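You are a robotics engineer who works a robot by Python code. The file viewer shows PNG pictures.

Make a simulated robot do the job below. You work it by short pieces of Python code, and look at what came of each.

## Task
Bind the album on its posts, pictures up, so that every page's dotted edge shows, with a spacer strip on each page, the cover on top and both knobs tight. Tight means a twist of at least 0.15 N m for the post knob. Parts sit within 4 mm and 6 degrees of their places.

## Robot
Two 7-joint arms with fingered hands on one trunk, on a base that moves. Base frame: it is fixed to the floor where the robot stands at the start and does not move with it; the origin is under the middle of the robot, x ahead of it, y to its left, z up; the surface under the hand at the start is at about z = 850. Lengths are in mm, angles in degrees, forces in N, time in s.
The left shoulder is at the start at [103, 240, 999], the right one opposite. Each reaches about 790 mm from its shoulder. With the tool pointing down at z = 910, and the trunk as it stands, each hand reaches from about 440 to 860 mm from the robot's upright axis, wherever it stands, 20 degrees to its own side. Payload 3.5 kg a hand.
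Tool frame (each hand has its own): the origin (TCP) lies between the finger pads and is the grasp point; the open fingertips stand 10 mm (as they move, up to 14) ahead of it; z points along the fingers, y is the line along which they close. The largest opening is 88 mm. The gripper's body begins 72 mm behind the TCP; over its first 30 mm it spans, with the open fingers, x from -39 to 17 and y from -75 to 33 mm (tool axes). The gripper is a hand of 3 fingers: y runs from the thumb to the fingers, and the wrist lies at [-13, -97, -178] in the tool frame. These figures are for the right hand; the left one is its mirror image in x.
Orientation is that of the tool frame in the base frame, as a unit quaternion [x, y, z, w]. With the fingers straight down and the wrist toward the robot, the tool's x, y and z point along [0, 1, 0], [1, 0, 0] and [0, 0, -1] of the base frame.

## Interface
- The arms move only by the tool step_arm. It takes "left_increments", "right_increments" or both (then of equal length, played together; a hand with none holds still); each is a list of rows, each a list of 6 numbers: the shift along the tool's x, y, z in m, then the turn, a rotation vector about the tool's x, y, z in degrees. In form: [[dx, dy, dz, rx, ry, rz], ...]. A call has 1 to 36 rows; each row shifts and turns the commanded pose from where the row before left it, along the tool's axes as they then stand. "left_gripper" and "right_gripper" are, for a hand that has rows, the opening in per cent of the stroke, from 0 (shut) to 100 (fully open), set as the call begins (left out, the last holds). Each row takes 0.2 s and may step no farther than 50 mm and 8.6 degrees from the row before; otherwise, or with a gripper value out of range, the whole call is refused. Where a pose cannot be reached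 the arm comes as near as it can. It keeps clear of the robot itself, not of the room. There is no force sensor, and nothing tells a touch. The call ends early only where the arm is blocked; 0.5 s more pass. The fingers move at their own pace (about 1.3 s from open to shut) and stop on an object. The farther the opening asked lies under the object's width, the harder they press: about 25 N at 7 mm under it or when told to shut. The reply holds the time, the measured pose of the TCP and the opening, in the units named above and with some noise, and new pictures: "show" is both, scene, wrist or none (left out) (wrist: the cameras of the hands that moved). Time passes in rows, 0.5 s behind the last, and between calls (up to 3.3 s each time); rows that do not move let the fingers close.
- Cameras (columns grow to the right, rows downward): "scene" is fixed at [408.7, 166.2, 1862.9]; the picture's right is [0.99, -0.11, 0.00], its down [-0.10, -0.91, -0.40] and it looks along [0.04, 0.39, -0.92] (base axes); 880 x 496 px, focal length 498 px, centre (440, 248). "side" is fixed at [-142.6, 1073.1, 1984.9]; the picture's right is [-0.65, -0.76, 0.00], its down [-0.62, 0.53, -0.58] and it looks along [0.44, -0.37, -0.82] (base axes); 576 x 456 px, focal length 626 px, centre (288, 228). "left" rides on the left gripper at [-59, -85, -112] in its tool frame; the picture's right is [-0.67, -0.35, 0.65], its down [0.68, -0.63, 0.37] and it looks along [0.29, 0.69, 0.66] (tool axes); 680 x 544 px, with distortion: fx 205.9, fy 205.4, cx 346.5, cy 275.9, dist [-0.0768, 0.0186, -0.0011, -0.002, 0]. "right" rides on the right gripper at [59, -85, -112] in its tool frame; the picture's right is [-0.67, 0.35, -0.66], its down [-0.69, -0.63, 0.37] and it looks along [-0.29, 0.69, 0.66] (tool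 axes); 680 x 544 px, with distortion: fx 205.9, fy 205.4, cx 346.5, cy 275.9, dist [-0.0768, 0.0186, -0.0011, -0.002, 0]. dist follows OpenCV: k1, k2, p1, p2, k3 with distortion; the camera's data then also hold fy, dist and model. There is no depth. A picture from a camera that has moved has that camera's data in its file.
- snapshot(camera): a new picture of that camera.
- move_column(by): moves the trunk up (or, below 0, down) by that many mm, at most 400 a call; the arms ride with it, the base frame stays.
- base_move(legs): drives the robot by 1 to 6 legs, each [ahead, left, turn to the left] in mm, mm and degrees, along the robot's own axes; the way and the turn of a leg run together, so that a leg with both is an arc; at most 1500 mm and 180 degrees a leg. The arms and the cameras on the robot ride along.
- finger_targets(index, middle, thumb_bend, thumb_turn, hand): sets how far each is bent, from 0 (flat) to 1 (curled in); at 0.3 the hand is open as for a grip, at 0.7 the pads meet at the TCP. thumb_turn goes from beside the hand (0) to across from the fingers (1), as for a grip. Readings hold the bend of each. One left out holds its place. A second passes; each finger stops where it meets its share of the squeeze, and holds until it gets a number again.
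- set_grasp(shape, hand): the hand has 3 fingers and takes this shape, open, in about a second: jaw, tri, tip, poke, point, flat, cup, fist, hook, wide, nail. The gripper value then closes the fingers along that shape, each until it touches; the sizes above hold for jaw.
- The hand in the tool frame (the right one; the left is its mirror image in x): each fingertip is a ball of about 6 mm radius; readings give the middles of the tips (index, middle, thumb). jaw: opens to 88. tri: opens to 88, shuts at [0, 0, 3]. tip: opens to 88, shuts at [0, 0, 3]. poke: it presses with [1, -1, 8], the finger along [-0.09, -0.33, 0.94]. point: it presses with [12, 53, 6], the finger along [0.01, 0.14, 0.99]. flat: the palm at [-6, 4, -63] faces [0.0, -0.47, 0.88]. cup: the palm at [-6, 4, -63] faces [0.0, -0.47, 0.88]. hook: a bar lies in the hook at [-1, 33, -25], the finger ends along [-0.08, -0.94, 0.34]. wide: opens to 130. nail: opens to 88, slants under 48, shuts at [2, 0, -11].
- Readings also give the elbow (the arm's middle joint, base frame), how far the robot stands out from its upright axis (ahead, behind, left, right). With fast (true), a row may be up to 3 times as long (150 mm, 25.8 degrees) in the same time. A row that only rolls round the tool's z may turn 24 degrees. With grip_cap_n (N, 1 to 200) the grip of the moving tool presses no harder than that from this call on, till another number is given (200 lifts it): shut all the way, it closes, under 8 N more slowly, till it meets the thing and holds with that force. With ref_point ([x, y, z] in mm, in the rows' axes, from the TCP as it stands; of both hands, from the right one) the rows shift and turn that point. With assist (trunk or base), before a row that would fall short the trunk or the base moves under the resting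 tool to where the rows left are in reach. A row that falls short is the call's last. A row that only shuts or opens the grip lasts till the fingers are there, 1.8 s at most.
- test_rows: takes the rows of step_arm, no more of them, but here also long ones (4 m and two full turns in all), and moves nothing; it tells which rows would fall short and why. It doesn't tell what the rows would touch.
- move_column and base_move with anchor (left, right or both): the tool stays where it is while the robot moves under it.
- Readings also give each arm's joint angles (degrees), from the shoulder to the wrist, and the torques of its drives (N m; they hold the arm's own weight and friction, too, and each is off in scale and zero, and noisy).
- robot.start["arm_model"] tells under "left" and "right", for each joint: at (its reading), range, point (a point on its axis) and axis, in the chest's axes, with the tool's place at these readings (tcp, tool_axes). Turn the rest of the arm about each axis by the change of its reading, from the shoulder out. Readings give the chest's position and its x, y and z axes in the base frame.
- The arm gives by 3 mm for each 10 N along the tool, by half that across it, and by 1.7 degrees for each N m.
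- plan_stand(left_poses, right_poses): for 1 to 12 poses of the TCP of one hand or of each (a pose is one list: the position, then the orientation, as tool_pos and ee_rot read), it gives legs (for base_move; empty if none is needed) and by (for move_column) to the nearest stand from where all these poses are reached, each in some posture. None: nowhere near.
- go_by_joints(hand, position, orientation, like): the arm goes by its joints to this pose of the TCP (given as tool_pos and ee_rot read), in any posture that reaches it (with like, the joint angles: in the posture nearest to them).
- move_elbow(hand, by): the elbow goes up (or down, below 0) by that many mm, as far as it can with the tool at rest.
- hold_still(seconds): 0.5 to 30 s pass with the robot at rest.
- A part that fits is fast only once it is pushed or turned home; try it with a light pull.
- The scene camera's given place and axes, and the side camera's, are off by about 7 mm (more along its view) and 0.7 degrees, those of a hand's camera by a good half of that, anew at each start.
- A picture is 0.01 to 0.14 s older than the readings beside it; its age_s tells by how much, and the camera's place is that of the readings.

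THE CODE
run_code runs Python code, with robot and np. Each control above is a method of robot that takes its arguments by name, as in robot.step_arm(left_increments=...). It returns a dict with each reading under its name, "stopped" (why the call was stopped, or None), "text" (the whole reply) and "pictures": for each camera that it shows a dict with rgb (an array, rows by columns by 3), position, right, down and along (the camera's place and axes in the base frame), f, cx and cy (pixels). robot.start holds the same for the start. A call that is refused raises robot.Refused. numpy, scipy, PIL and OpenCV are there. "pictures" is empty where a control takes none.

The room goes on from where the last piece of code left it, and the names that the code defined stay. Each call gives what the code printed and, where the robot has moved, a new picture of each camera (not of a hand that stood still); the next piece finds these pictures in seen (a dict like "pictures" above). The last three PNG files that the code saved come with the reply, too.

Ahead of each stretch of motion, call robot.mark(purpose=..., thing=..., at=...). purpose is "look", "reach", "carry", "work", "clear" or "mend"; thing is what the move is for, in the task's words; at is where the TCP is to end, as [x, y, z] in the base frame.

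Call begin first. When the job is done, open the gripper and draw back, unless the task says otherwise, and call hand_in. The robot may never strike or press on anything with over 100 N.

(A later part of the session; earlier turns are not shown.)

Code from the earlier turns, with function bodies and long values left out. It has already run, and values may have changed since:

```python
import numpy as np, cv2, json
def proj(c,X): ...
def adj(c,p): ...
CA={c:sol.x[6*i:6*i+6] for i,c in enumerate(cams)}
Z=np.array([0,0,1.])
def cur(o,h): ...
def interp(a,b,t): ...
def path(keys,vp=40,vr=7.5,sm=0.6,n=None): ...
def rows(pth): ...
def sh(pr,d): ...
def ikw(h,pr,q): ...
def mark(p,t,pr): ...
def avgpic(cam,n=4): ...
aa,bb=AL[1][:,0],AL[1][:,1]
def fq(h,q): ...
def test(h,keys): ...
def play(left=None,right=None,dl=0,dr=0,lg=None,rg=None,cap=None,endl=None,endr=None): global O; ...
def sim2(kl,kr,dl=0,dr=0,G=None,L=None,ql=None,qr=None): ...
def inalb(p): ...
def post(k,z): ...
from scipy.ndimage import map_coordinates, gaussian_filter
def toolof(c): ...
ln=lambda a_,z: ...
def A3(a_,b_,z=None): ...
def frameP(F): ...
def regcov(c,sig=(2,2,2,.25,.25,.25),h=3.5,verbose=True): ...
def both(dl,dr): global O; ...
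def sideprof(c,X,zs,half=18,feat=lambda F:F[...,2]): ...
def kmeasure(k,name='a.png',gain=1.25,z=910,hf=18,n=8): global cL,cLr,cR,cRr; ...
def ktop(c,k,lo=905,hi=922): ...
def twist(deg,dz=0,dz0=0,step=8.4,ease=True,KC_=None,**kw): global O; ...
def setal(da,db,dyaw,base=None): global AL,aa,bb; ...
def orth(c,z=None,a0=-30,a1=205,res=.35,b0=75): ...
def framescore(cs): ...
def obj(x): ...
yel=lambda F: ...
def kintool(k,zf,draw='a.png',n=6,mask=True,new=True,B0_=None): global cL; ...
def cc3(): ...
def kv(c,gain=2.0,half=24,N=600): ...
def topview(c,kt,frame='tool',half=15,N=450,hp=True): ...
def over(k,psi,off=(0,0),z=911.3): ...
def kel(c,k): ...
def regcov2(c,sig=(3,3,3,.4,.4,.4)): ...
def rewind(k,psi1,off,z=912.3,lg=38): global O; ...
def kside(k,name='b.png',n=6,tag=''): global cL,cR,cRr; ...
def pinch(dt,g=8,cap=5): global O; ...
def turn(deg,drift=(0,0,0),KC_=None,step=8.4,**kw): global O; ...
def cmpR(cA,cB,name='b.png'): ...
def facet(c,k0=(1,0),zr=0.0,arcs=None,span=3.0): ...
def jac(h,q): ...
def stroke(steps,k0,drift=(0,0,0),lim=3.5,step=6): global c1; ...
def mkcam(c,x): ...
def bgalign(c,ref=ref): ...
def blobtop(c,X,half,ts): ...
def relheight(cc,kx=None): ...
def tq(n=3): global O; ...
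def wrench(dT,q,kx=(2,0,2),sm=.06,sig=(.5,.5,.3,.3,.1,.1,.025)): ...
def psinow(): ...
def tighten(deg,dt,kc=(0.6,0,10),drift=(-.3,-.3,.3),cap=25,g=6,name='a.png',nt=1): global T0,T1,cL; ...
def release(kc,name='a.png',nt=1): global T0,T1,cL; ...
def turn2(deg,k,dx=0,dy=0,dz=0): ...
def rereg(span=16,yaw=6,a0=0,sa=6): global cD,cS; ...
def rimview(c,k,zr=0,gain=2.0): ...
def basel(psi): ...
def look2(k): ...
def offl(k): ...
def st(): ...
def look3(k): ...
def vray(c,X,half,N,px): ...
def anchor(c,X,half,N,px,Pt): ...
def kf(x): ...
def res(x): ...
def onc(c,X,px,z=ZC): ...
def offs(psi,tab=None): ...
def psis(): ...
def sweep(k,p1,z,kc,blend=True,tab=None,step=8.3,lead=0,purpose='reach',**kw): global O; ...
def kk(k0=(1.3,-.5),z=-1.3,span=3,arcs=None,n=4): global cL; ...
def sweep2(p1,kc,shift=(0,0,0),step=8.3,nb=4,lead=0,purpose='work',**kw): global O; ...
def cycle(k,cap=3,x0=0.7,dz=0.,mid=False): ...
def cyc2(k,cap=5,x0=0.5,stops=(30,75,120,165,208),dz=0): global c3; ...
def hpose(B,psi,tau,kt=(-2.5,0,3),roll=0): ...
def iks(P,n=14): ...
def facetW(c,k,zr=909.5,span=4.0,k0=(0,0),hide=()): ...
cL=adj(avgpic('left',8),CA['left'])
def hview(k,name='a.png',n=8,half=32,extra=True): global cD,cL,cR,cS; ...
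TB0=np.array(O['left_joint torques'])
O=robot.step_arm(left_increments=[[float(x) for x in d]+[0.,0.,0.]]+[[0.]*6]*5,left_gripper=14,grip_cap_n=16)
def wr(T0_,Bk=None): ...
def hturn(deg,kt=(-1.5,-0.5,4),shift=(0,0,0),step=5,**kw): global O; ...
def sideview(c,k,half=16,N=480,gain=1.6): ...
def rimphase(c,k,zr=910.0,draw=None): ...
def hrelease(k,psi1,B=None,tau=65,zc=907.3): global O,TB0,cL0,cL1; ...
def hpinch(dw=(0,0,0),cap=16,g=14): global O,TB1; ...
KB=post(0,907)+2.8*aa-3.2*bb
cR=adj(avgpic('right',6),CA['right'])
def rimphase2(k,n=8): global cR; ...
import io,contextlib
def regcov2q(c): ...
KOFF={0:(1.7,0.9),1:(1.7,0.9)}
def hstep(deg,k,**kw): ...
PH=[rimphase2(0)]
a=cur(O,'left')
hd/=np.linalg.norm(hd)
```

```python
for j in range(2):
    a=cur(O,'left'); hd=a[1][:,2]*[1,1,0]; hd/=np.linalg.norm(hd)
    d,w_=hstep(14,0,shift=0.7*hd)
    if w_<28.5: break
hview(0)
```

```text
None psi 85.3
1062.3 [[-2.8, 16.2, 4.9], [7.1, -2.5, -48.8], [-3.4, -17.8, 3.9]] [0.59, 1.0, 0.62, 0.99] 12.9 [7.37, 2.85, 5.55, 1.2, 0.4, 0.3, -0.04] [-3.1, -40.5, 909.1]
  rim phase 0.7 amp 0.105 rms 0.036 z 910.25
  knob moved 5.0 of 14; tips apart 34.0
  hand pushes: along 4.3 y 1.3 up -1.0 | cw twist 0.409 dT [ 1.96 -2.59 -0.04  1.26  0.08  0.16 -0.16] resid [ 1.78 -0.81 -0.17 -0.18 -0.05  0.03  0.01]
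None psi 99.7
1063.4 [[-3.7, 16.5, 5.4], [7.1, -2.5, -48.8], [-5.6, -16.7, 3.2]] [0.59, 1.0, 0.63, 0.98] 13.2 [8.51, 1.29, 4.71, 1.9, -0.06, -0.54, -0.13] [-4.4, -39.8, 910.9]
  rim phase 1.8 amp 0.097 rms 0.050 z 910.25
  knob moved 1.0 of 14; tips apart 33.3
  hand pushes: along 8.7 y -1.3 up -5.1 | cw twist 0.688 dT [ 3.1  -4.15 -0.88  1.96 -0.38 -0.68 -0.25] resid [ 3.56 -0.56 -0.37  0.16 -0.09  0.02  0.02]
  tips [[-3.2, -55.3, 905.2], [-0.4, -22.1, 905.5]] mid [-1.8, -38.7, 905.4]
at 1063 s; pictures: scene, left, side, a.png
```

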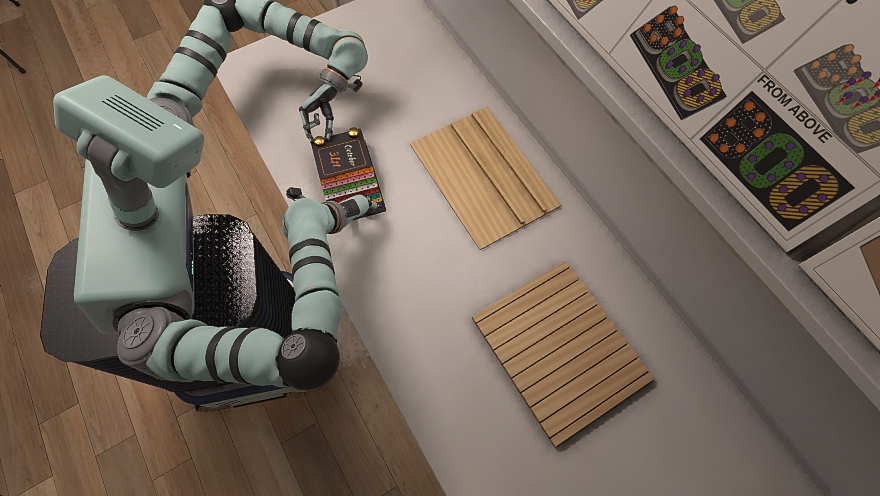

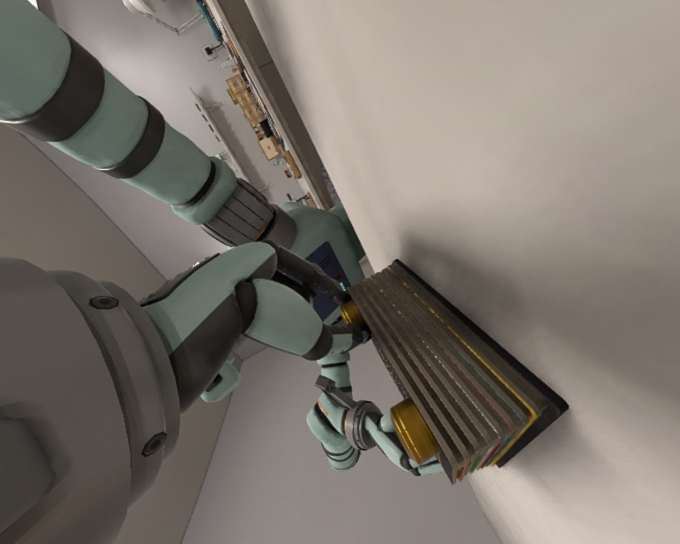

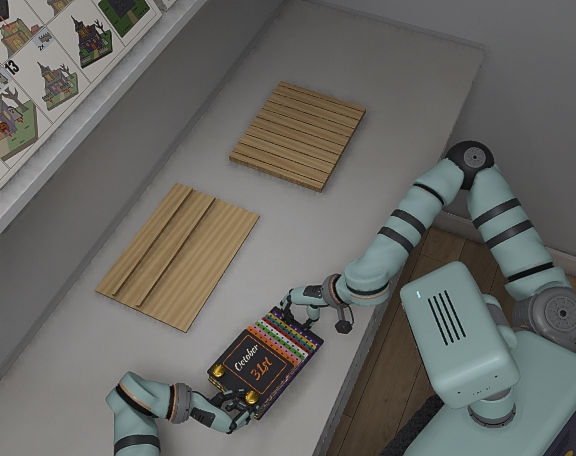

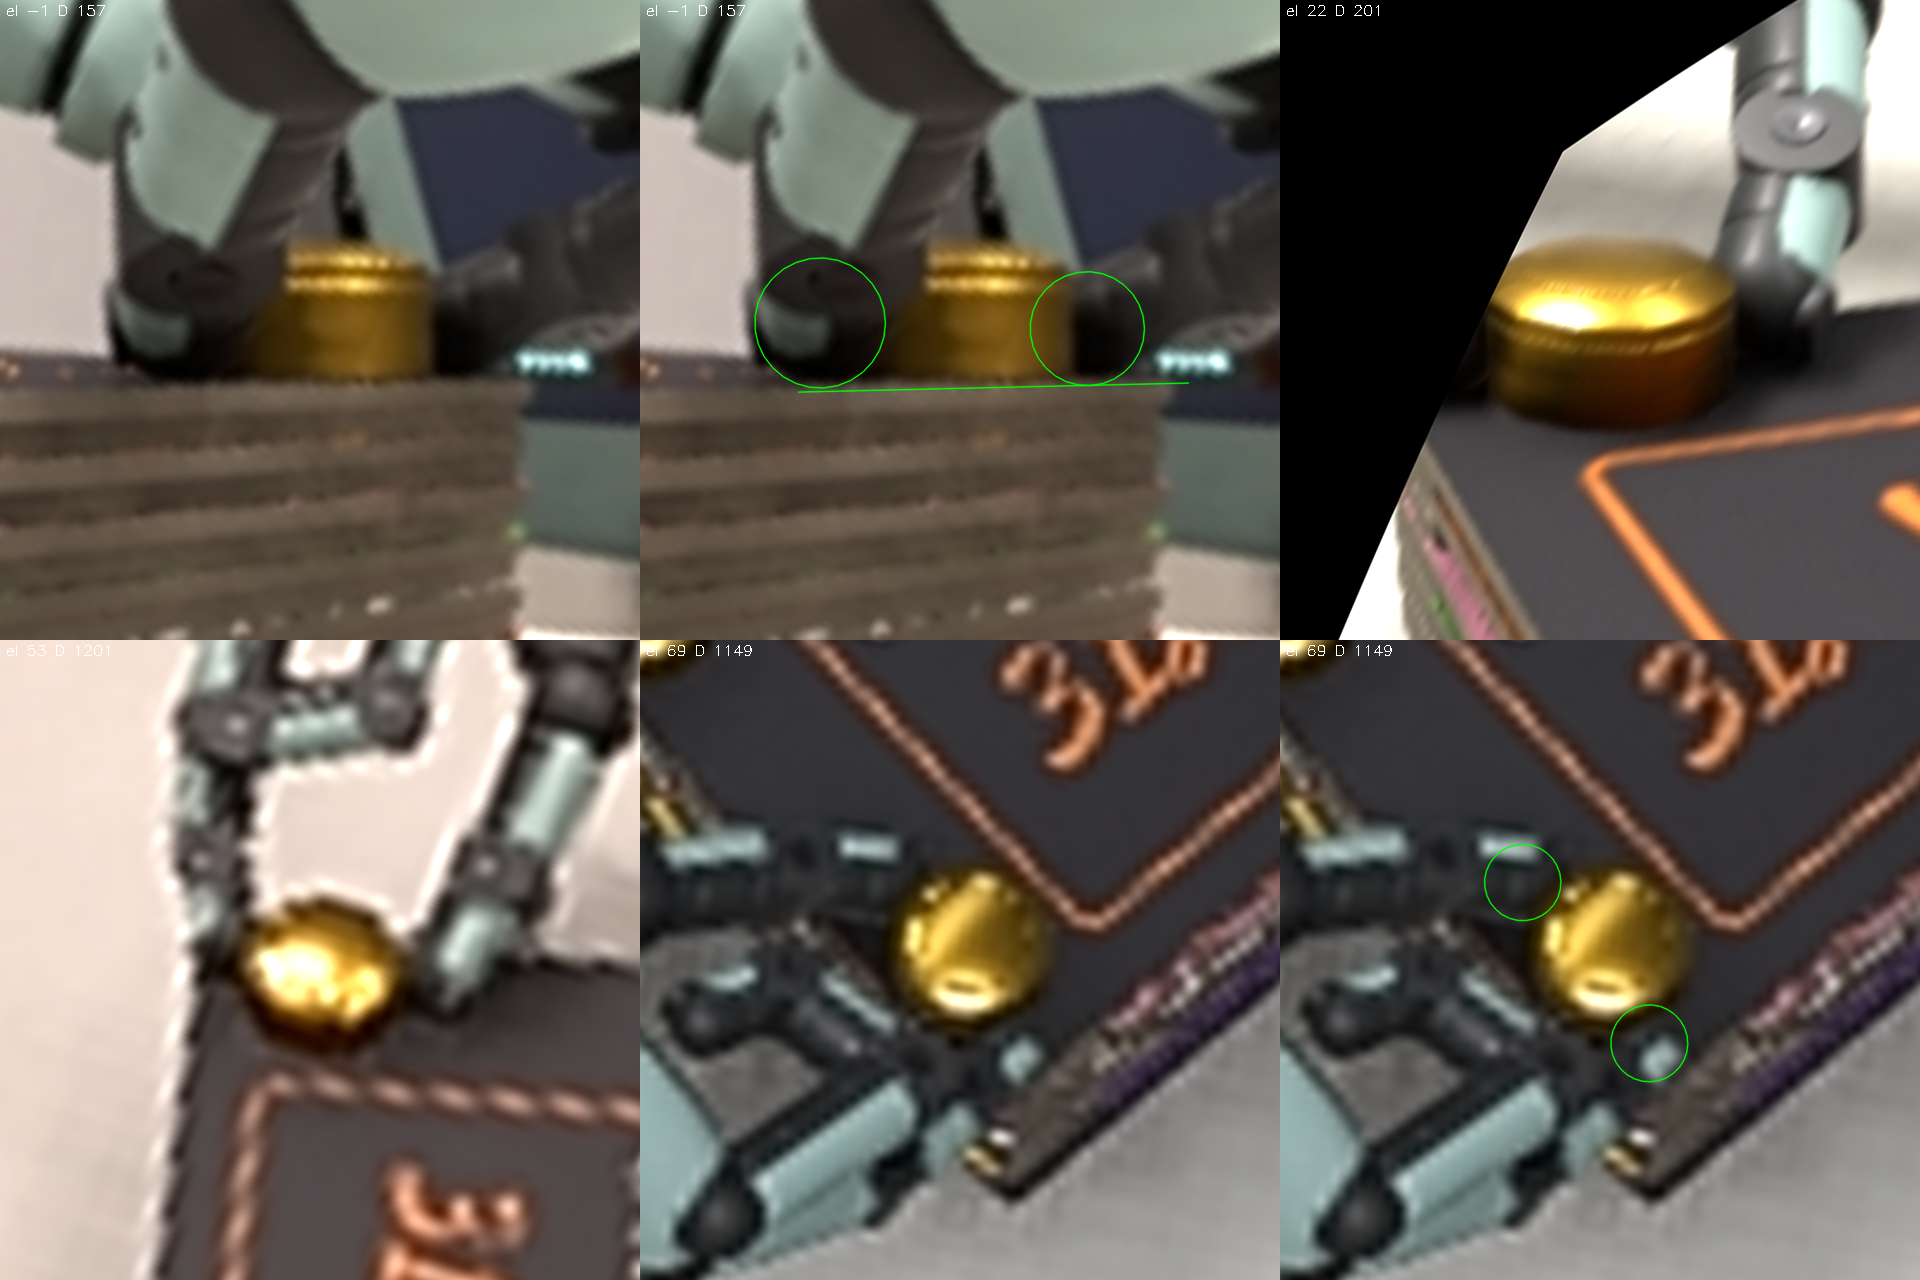

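```python
hrelease(0,None); rimphase2(0); rimphase2(1)
pairB=(cL1,cL0)
rereg(span=4,yaw=1.5,sa=4)
KA=post(1,907.3)+1.8*aa+0.5*bb
a=cur(O,'left'); PA=hpose(KA,48,65,kt=(0,0,2.5),roll=1.5); back=sh(a,-26*a[1][:,2]+3*Z); PREA=sh(PA,-22*PA[1][:,2]+3*Z)
keys=[(back,18,6),sh(interp(back,PREA,.5),10*Z-8*aa),(PREA,30,6.5)]
test('left',[back,keys[1],PREA,PA,hpose(KA,102,65,kt=(0,0,2.5),roll=1.5)]); q1,_=sim2(keys,[cur(O,'right')])
for p in (40,48,70,90,100,106):
    q1,e=ikw('left',hpose(KA,p,65,kt=(0,0,3),roll=2),q1); print(p,round(e,1),fq('left',q1))
pp=path([a]+keys); print([[inalb(P[0]+P[1]@np.array([0,s*25,3.])) for s in (1,-1)] for P in pp[::2]])
```

```text
t=1064.5 None [551.9  693.76 907.9 ] open 34.8 [[-0.2, 23.3, 2.8], [8.2, -3.5, -39.1], [-1.5, -25.4, 3.0]] [0.53, 0.93, 0.55, 1.0]
  hand pushes: along 10.5 y -0.3 up -7.7 | cw twist 0.569 dT [-1.1  -4.7  -1.41  2.02 -0.5  -0.89 -0.22] resid [ 0.08 -0.45 -0.26 -0.25  0.01  0.02 -0.  ]
  released tcp [0.7, -39.2, 907.9]
  rim phase 2.5 amp 0.082 rms 0.054 z 910.5
  rim phase 8.5 amp 0.067 rms 0.043 z 910.0
album moved [ 1.18 -2.56  0.99] score 1819 posts mid [587.4 684.4   0. ] from start 24.9 yaw 5.2
left every row is in reach
gap [166, 169, 178, 184, 187, 189, 189, 187, 184, 182, 180, 179]
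err 0 margins 26 18 J4min 98 [88, 107, -78, 118, -18, 56, -4] m26 [123, 52, -93, 125, -143, 66, -93] m19
40 0.0 [87, 106, -78, 122, -14, 41, 2] m22
48 0.0 [88, 103, -78, 116, -19, 53, -3] m28
70 0.2 [90, 92, -77, 98, -35, 87, -18] m46
90 0.3 [93, 80, -78, 83, -54, 118, -37] m46
100 0.2 [96, 73, -80, 75, -66, 135, -52] m29
106 0.3 [99, 70, -83, 70, -76, 146, -63] m18
[[[-3.3, -61.6, 905.9], [6.3, -12.6, 907.4]], [[-20.4, -57.6, 916.7], [-11.5, -8.5, 918.2]], [[-22.6, -43.8, 924.3], [-23.5, 6.1, 925.8]], [[-17.6, -27.2, 928.2], [-30.4, 21.1, 929.6]], [[-7.9, -11.2, 924.6], [-30.6, 33.3, 925.9]], [[1.8, 5.0, 919.9], [-29.5, 43.9, 921.1]]]
at 1065 s; pictures: scene, left, side
```

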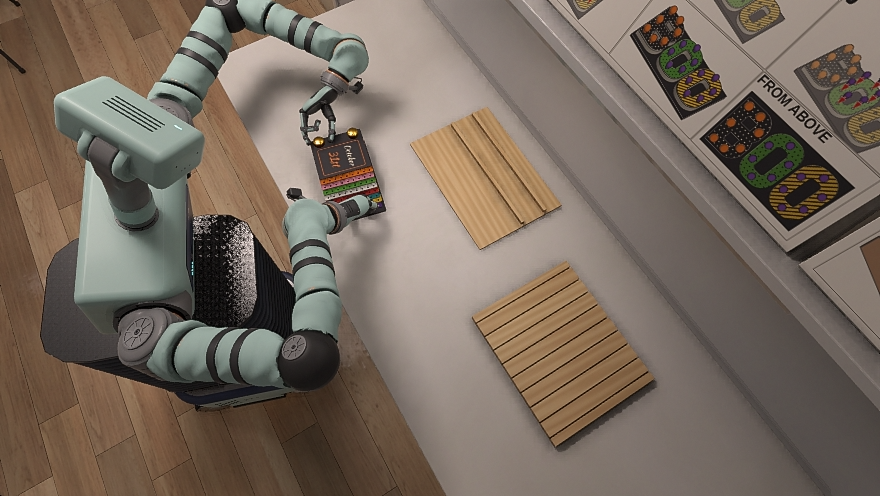

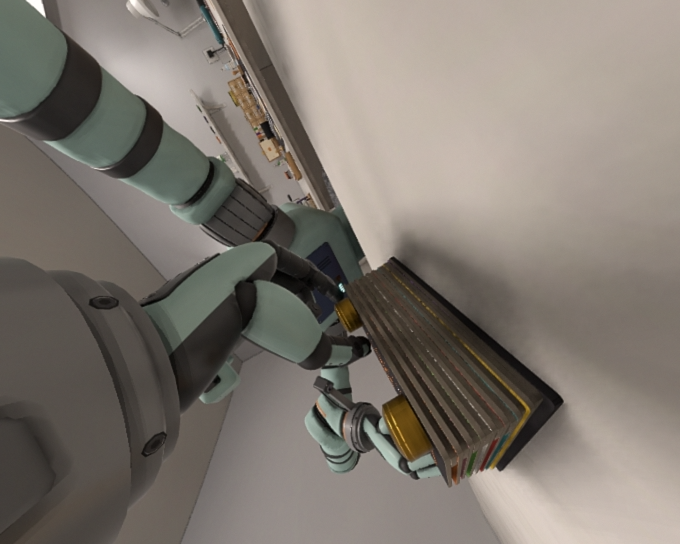

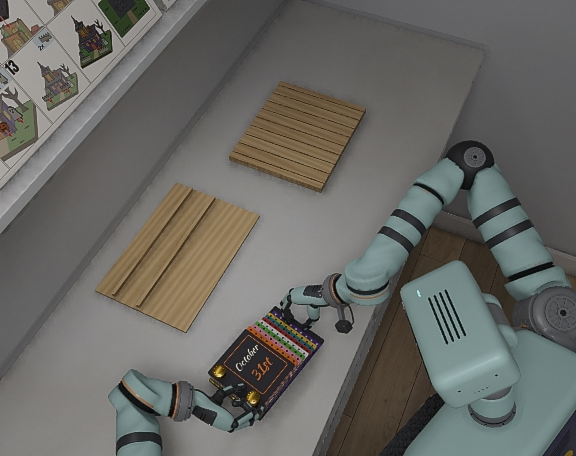

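```python
mark('reach','knob',PA)
play(left=keys+[(sh(PA,-8*PA[1][:,2]+1.5*Z),12,6),(sh(PA,0.5*Z),6,6)]); st(); TB0=np.array(O['left_joint torques']); hview(1); PH=[rimphase2(1)]
```

```text
t=1067.6 left rows 13/13 err [-2.3  2.8 -0.4] [-0.   0.1 -0.3] open 35.5 q [86, 105, -75, 117, -18, 53, -2]
1067.6 [[0.9, 24.6, 3.6], [7.9, -3.2, -40.3], [-0.2, -24.7, 3.3]] [0.52, 0.93, 0.55, 1.0] 35.5 [6.52, 6.23, 5.89, -0.49, 0.32, 0.09, 0.09] [-2.1, 36.2, 908.5]
  tips [[19.4, 21.5, 907.9], [-13.8, 58.0, 908.0]] mid [2.8, 39.7, 908.0]
  rim phase 3.2 amp 0.057 rms 0.046 z 910.25
at 1068 s; pictures: scene, left, side, a.png
```

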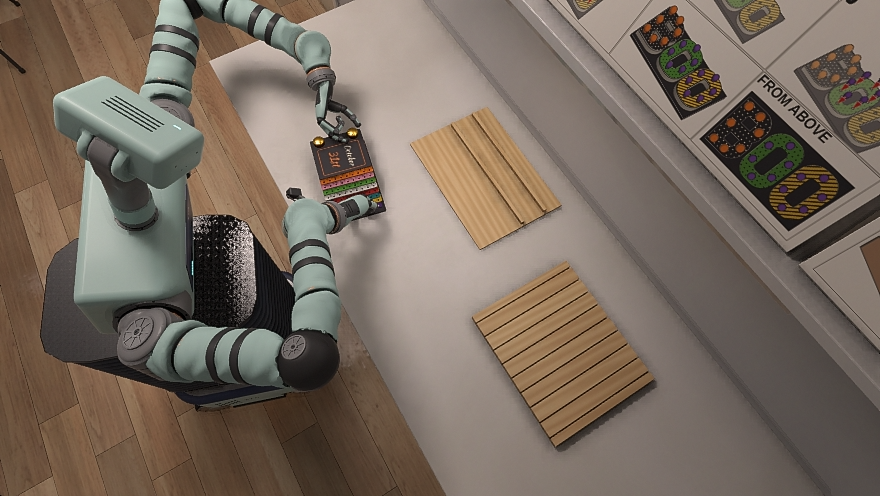

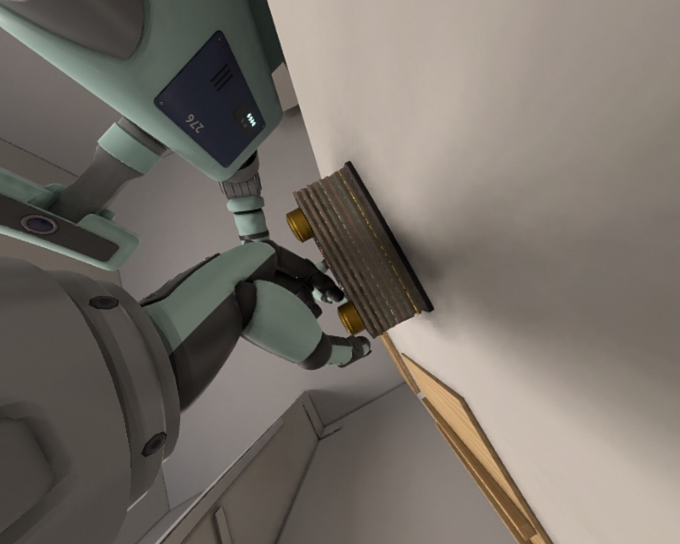

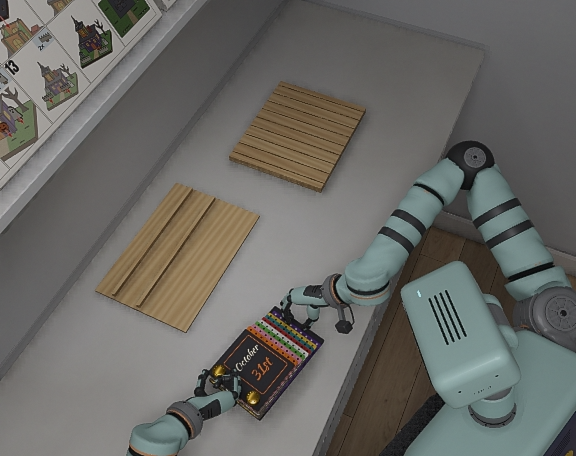

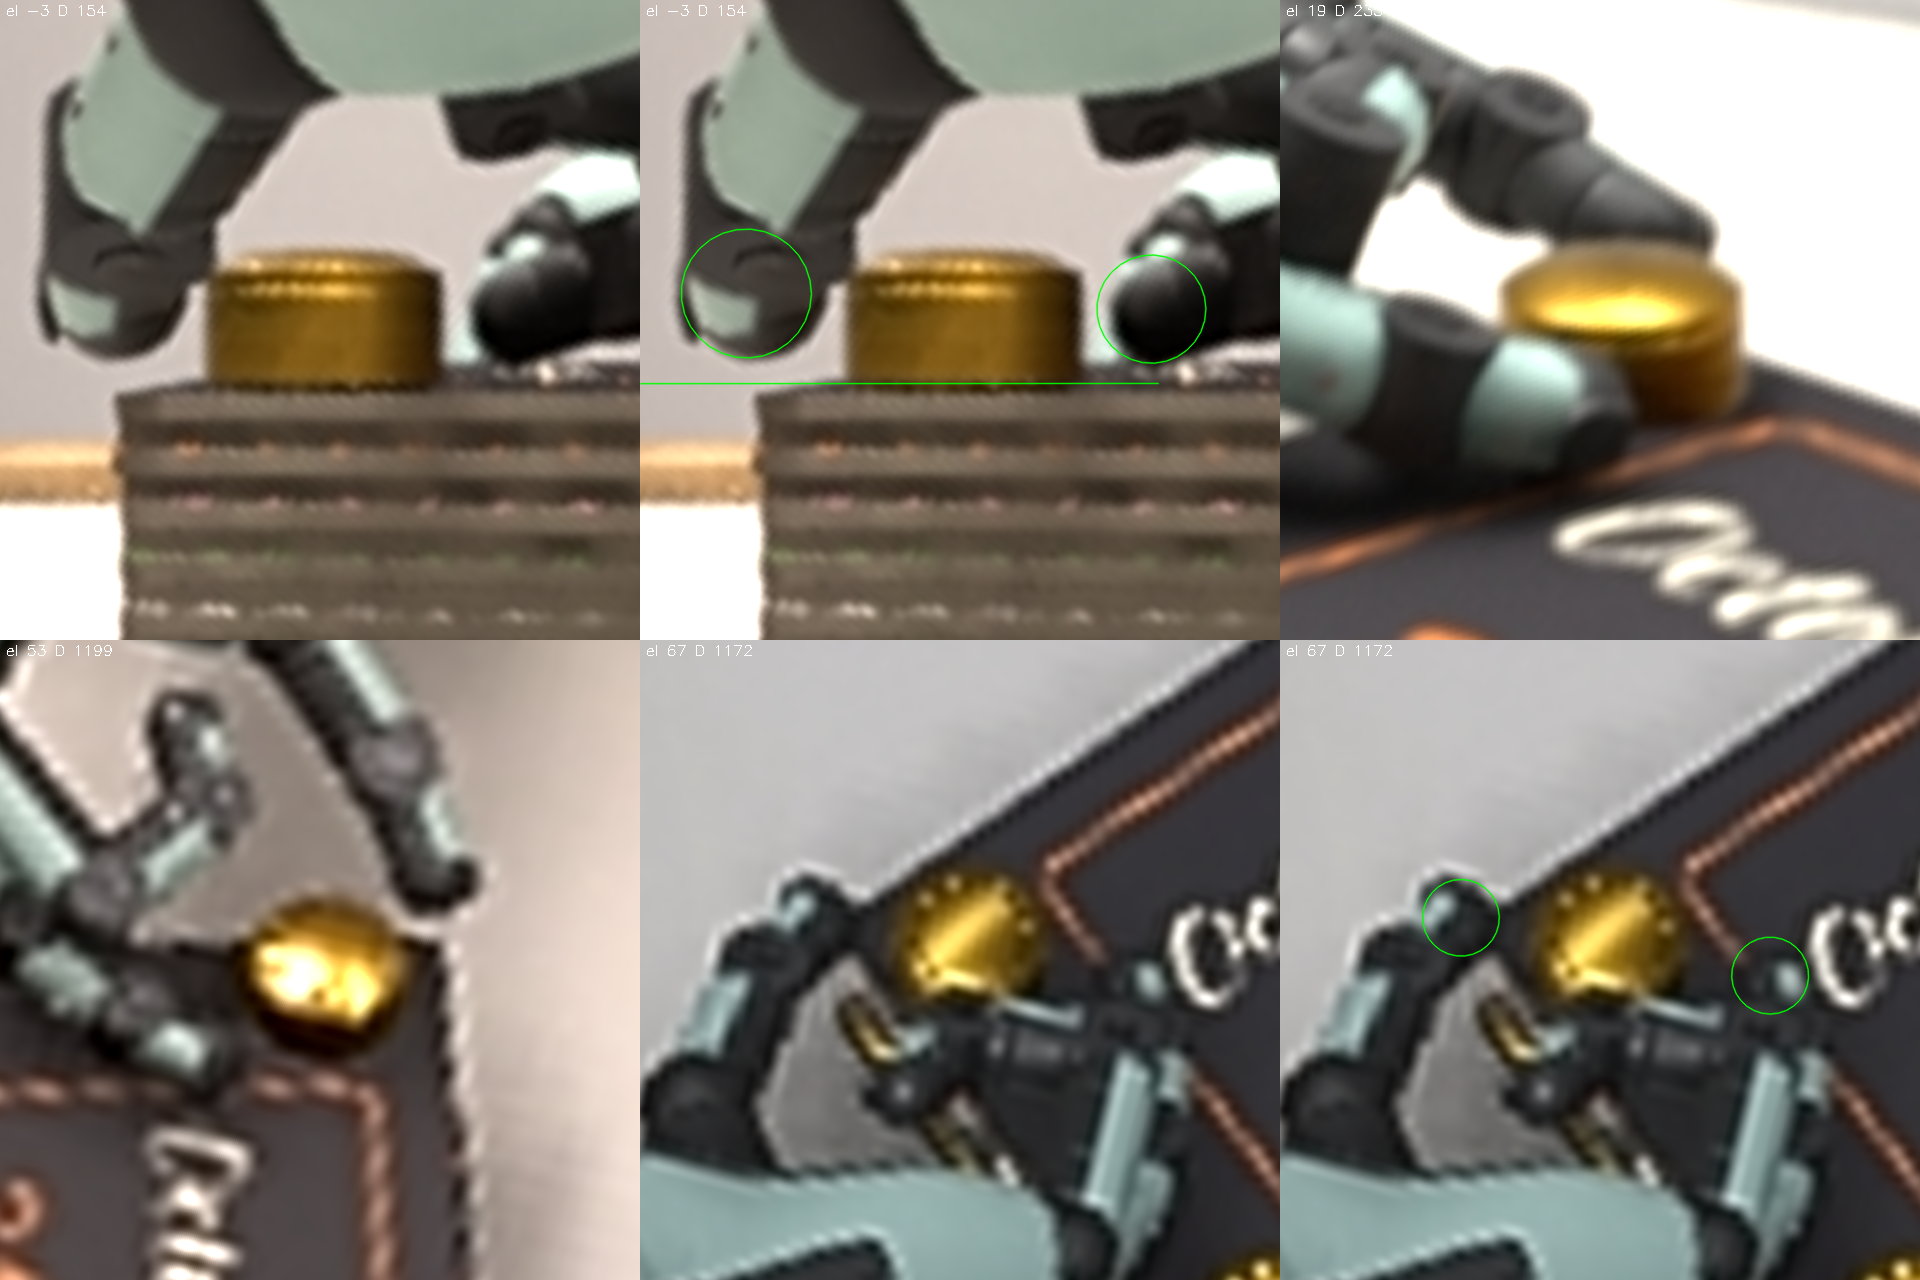

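```python
def rimphase2(k,n=8,rng=None):
    global cR
    cR=adj(avgpic('right',n),CA['right']); c=regcov2q(cR); F=c['rgb'].astype(np.float32); Lm=np.log(F[...,0]+F[...,1]+8)
    w=c['position']-post(k,909); th0=np.degrees(np.arctan2(-w@bb,w@aa)); hi=32 if k==0 else min(32,psinow()-th0-24); rng=rng or (-60,hi); th=np.radians(th0+np.arange(rng[0],rng[1]+.1,1.0)); c0=KOFF[k]
    def trace(z0):
        dz=np.arange(-1.6,1.61,.02); P=post(k,z0)+c0[0]*aa+c0[1]*bb+12.1*(np.cos(th)[:,None]*aa-np.sin(th)[:,None]*bb); px=proj(c,(P[:,None]+dz[None,:,None]*Z).reshape(-1,3))
        v=map_coordinates(Lm,[px[:,1],px[:,0]],order=3).reshape(len(th),-1); g=gaussian_filter(np.gradient(v,axis=1),(1.5,5)); return dz[g.argmax(1)],g
    z0=max((trace(z)[1][:,80].mean(),z) for z in np.arange(908.5,912,.25))[1]; y,g=trace(z0)
    A=np.c_[np.cos(12*th),np.sin(12*th),np.ones_like(th),np.cos(th),np.sin(th)]
    if len(th)>80: A=np.c_[A,np.cos(2*th),np.sin(2*th)]
    x=np.linalg.lstsq(A,y,rcond=None)[0]; ph=(np.degrees(np.arctan2(-x[1],-x[0]))/12)%30
    print(f'  rim phase {ph:.1f} amp {np.hypot(x[0],x[1]):.3f} rms {np.std(y-A@x):.3f} z {z0} over {len(th)}'); return ph
PH=[rimphase2(1)]
hpinch(-1.1*Z,cap=30,g=10); rimphase2(1)
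d,w_=hstep(15,1); hview(1)
```

```text
rim phase 3.9 amp 0.404 rms 0.247 z 910.0 over 48
1069.3 [[-1.5, 15.2, 3.8], [6.6, -3.2, -41.5], [0.5, -18.7, 2.8]] [0.61, 0.94, 0.62, 1.0] 16.6 [7.96, 3.98, 6.99, 0.91, 0.69, 0.07, 0.0] [-3.7, 37.9, 908.5]
  hand pushes: along 6.6 y 3.5 up 0.1 | cw twist -0.034 dT [ 1.44 -2.25  1.1   1.4   0.37 -0.02 -0.09] resid [ 0.36  0.13  0.11  0.13 -0.04 -0.01  0.  ]
  rim phase 2.4 amp 0.099 rms 0.042 z 910.0 over 48
None psi 63.0
1070.4 [[-2.1, 11.7, 3.2], [6.9, -4.7, -43.8], [-2.0, -17.6, 4.1]] [0.65, 0.96, 0.63, 1.0] 12.8 [10.38, 1.64, 8.01, 2.16, 1.28, 0.29, -0.12] [-5.2, 38.4, 907.7]
  rim phase 10.7 amp 0.250 rms 0.316 z 910.0 over 63
  knob moved 6.8 of 15; tips apart 29.3
  hand pushes: along 10.9 y 4.9 up 1.5 | cw twist 0.086 dT [ 3.86 -4.59  2.12  2.65  0.96  0.2  -0.21] resid [ 1.7  -0.42  0.23 -0.04 -0.11  0.02  0.02]
  tips [[1.4, 29.7, 903.6], [-11.0, 56.3, 903.9]] mid [-4.8, 43.0, 903.7]
at 1070 s; pictures: scene, left, side, a.png
```

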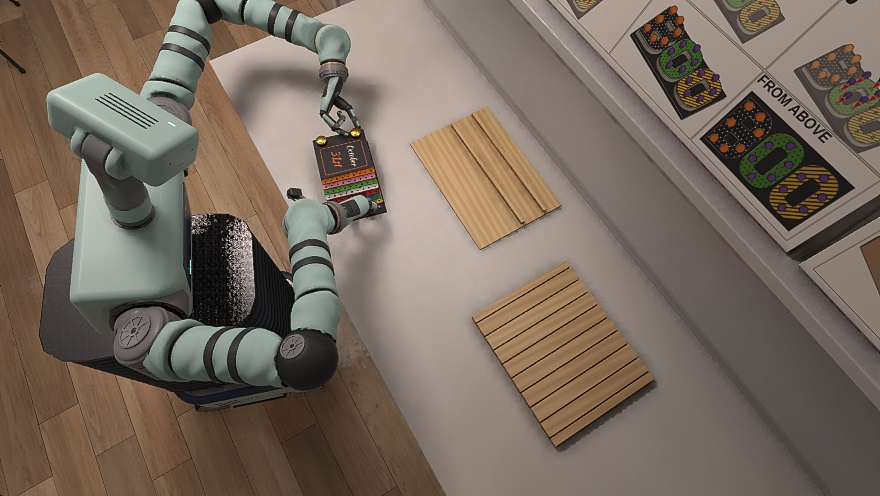

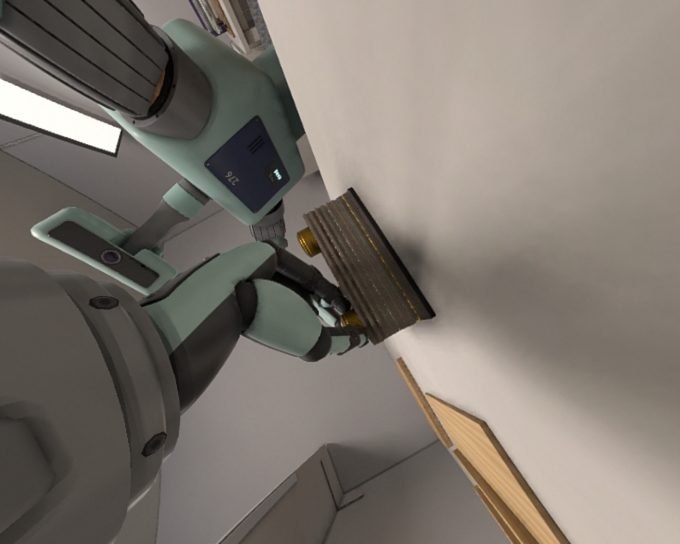

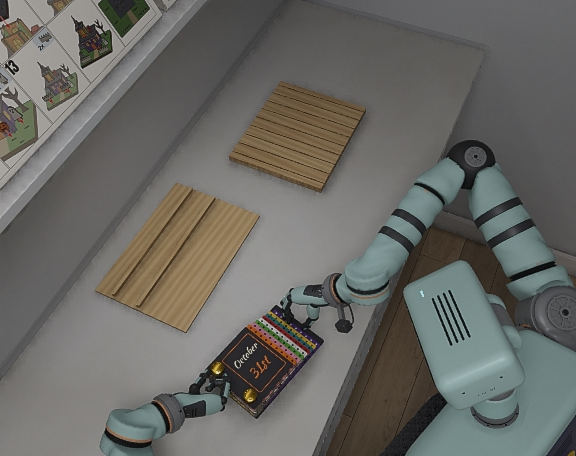

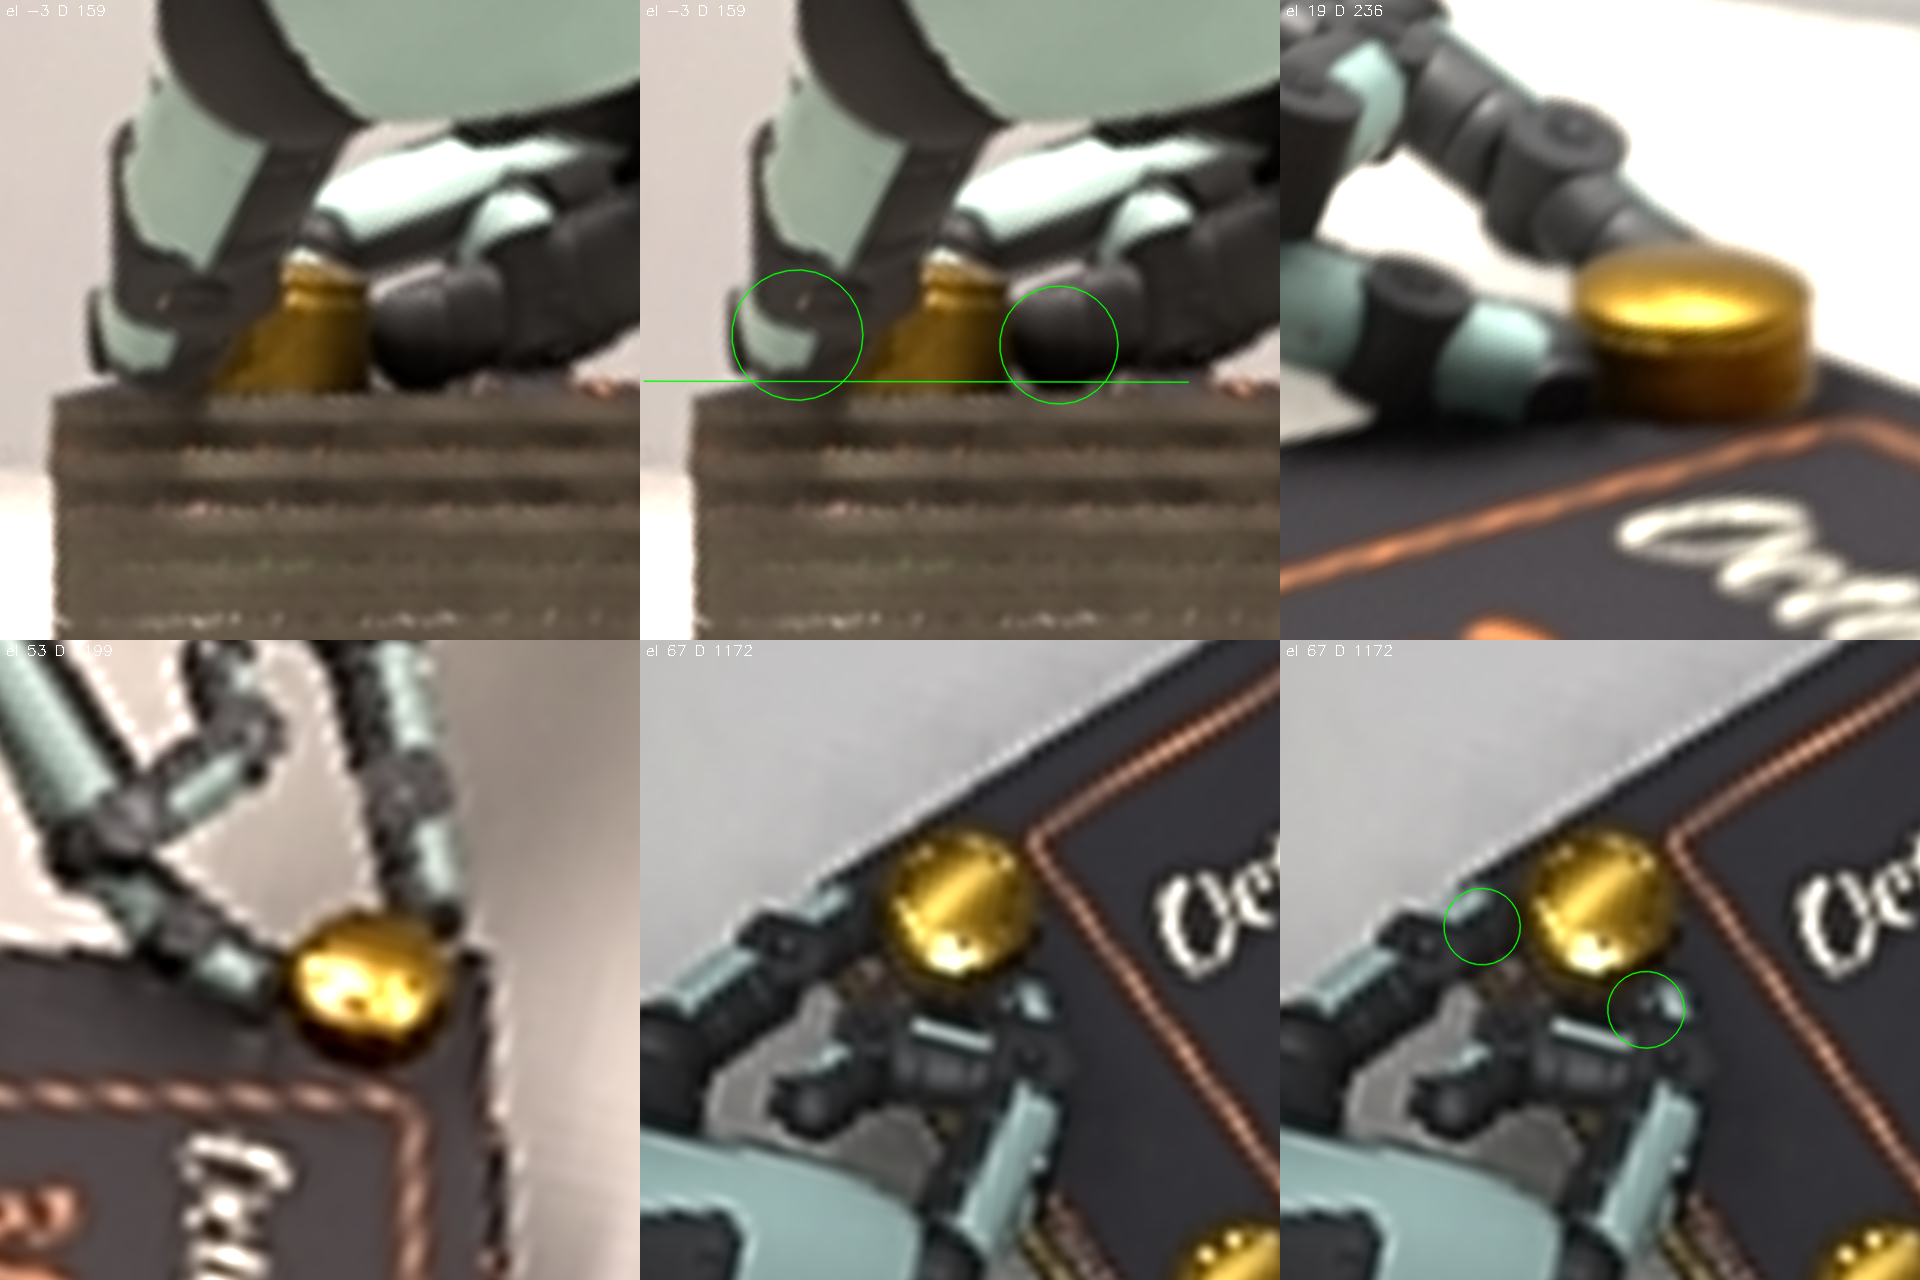

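```python
hrelease(1,None); rereg(span=12,yaw=4.5,sa=4); hview(1); rimphase2(1); print(inalb(cur(O,'right')[0]),O['right_joint torques'])
```

```text
t=1072.1 None [625.04 676.2  908.4 ] open 36.6 [[-0.3, 24.3, 4.4], [7.9, -2.4, -39.6], [0.1, -24.8, 2.5]] [0.53, 0.93, 0.55, 1.0]
  hand pushes: along 10.7 y 4.8 up 0.2 | cw twist 0.088 dT [ 2.   -4.57  1.68  2.6   0.82  0.13 -0.19] resid [ 0.34 -0.32  0.26 -0.09 -0.05  0.01  0.01]
  released tcp [-0.5, 38.6, 908.4]
album moved [ 0.62  6.07 -1.89] score 1802 posts mid [593.1 682.4   0. ] from start 21.3 yaw 3.3
  tips [[14.1, 14.1, 905.6], [-10.5, 56.6, 907.9]] mid [1.8, 35.3, 906.8]
  rim phase 9.2 amp 0.254 rms 0.336 z 910.0 over 62
[182.5, 0.6, 864.9] [8.09, -1.11, -0.36, 0.97, 1.38, -0.12, -0.02]
at 1073 s; pictures: scene, right, left, side, a.png
```

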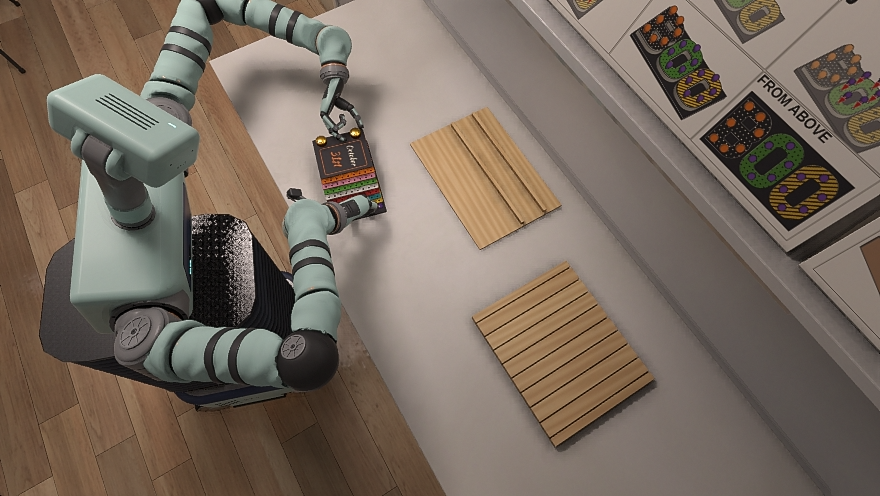

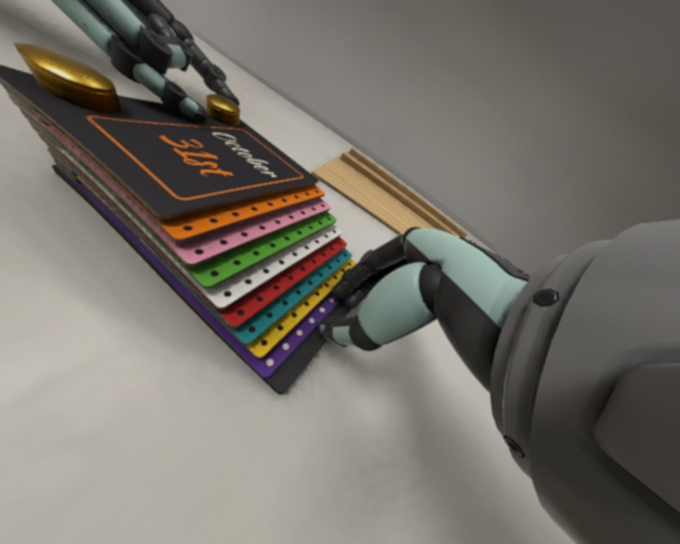

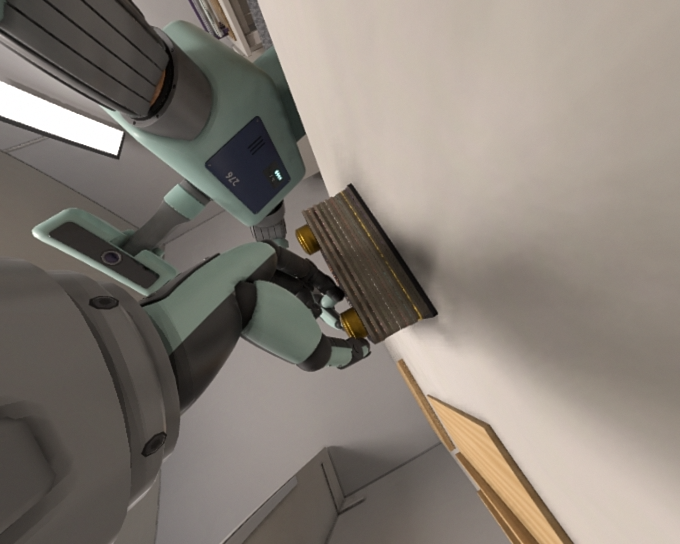

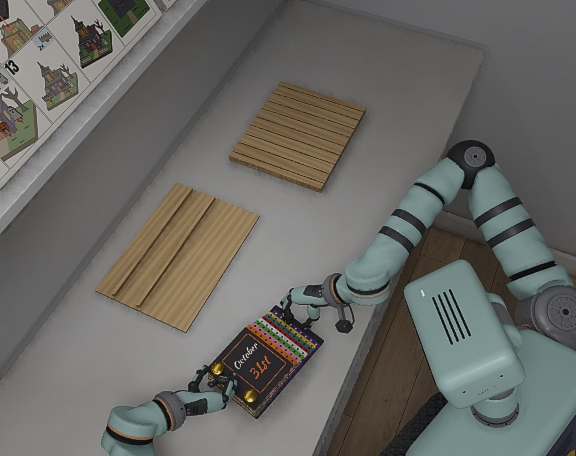

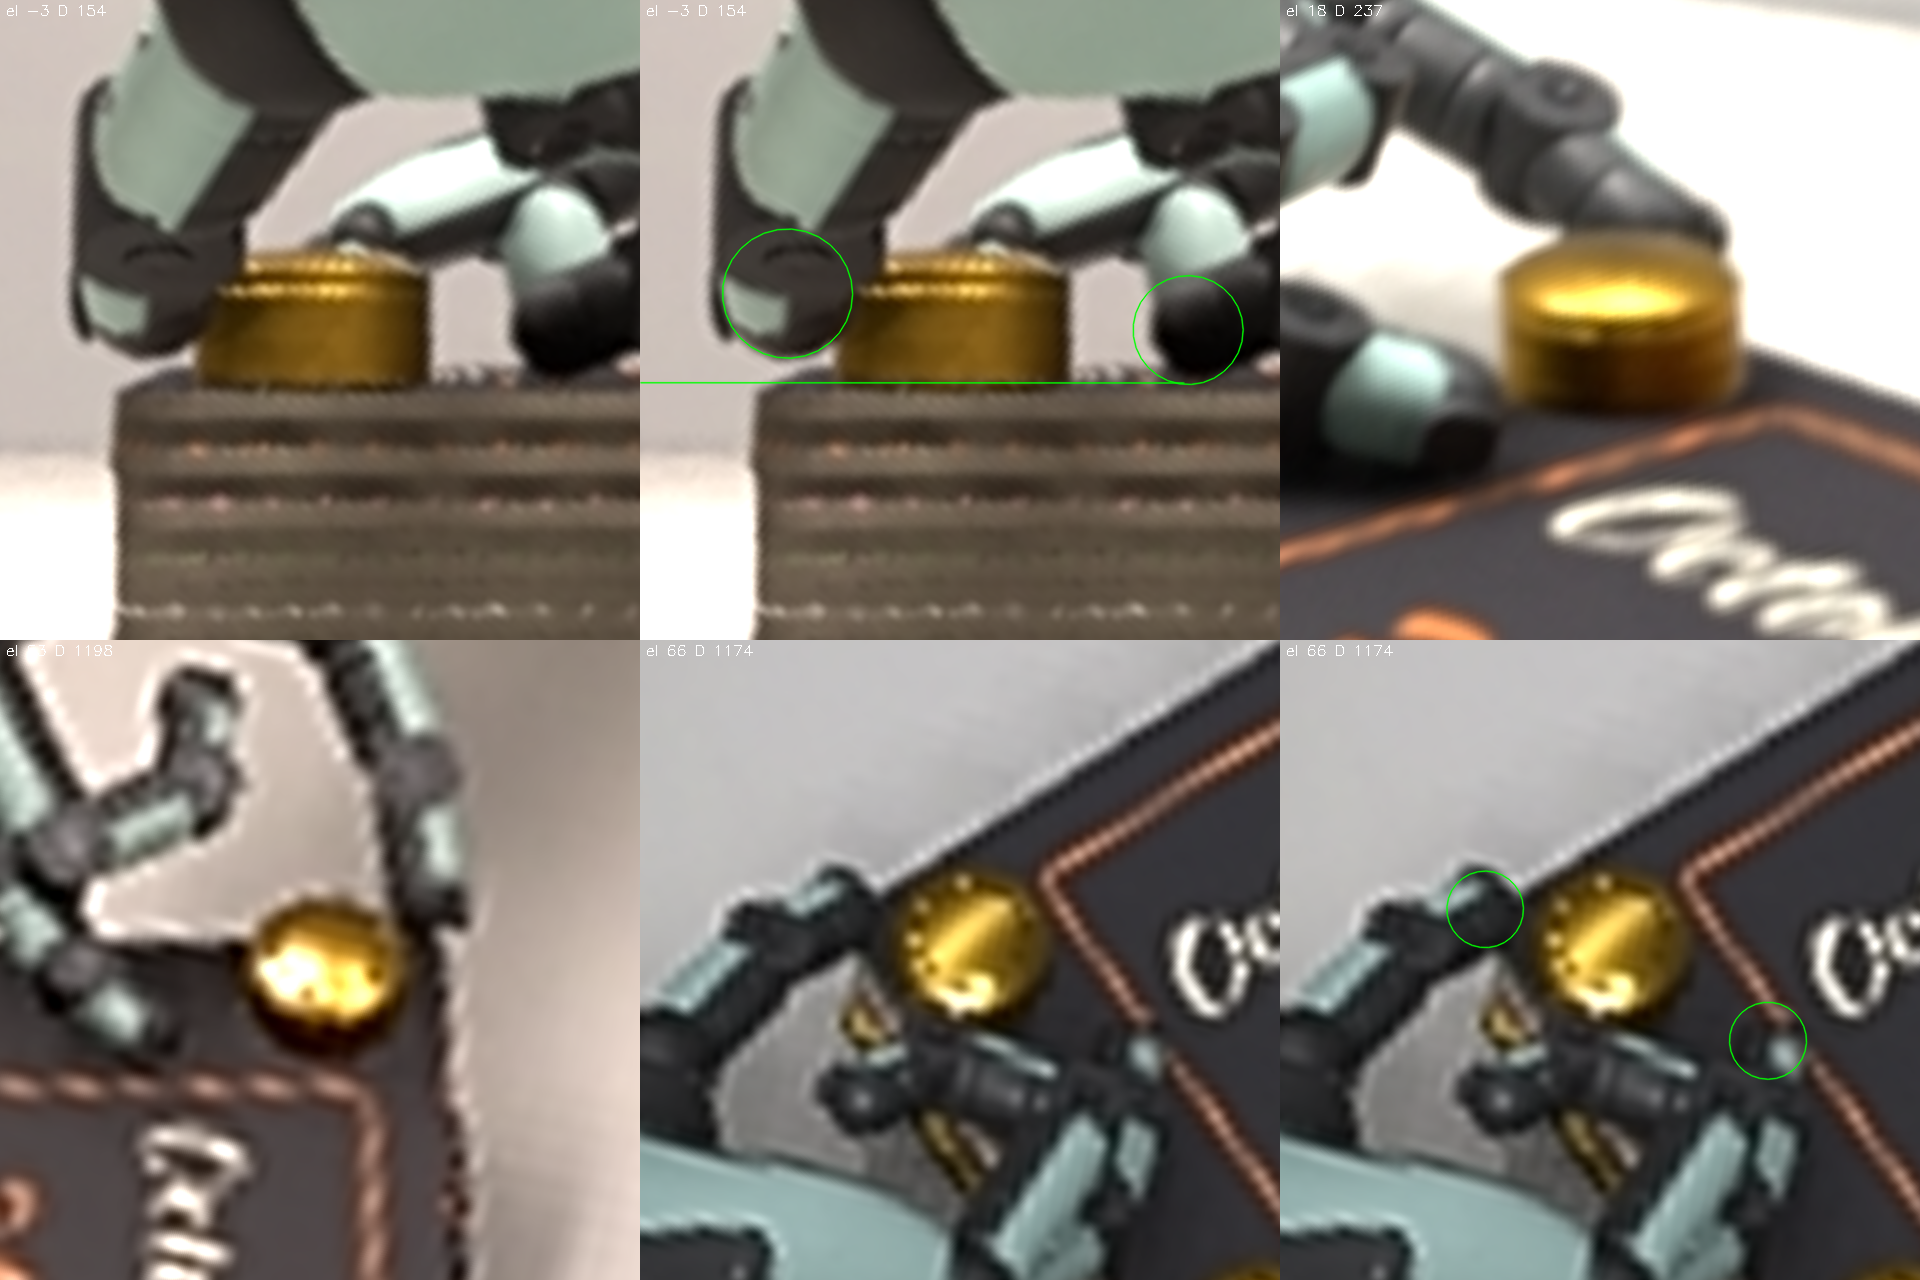

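```python
def hvec(psi): return np.sin(np.radians(psi))*aa+np.cos(np.radians(psi))*bb
KA=post(1,907.4)+1.8*aa-0.2*bb
a=cur(O,'left'); t=toolof(cL); PA=hpose(KA+2.8*hvec(70),70,65,kt=(0,0,3.2),roll=1.5); G=(a[0]+PA[0]-(a[0]+t[0])/2,PA[1])
mark('reach','knob',G); O=robot.step_arm(left_increments=rows([a,sh(interp(a,G,.4),1*Z),sh(interp(a,G,.8),1*Z),G])); st(); TB0=np.array(O['left_joint torques']); hview(1); rimphase2(1,rng=(-42,15))
```

```text
1073.7 [[-1.6, 25.2, 2.9], [7.9, -2.4, -39.6], [0.1, -24.8, 2.5]] [0.52, 0.93, 0.55, 1.0] 36.8 [9.53, 6.25, 6.35, 0.02, 0.51, 0.12, 0.1] [-0.1, 38.8, 908.8]
  tips [[12.2, 16.5, 906.0], [-3.9, 63.8, 908.9]] mid [4.1, 40.1, 907.4]
  rim phase 11.3 amp 0.038 rms 0.044 z 910.0 over 58
at 1074 s; pictures: scene, left, side, a.png
```

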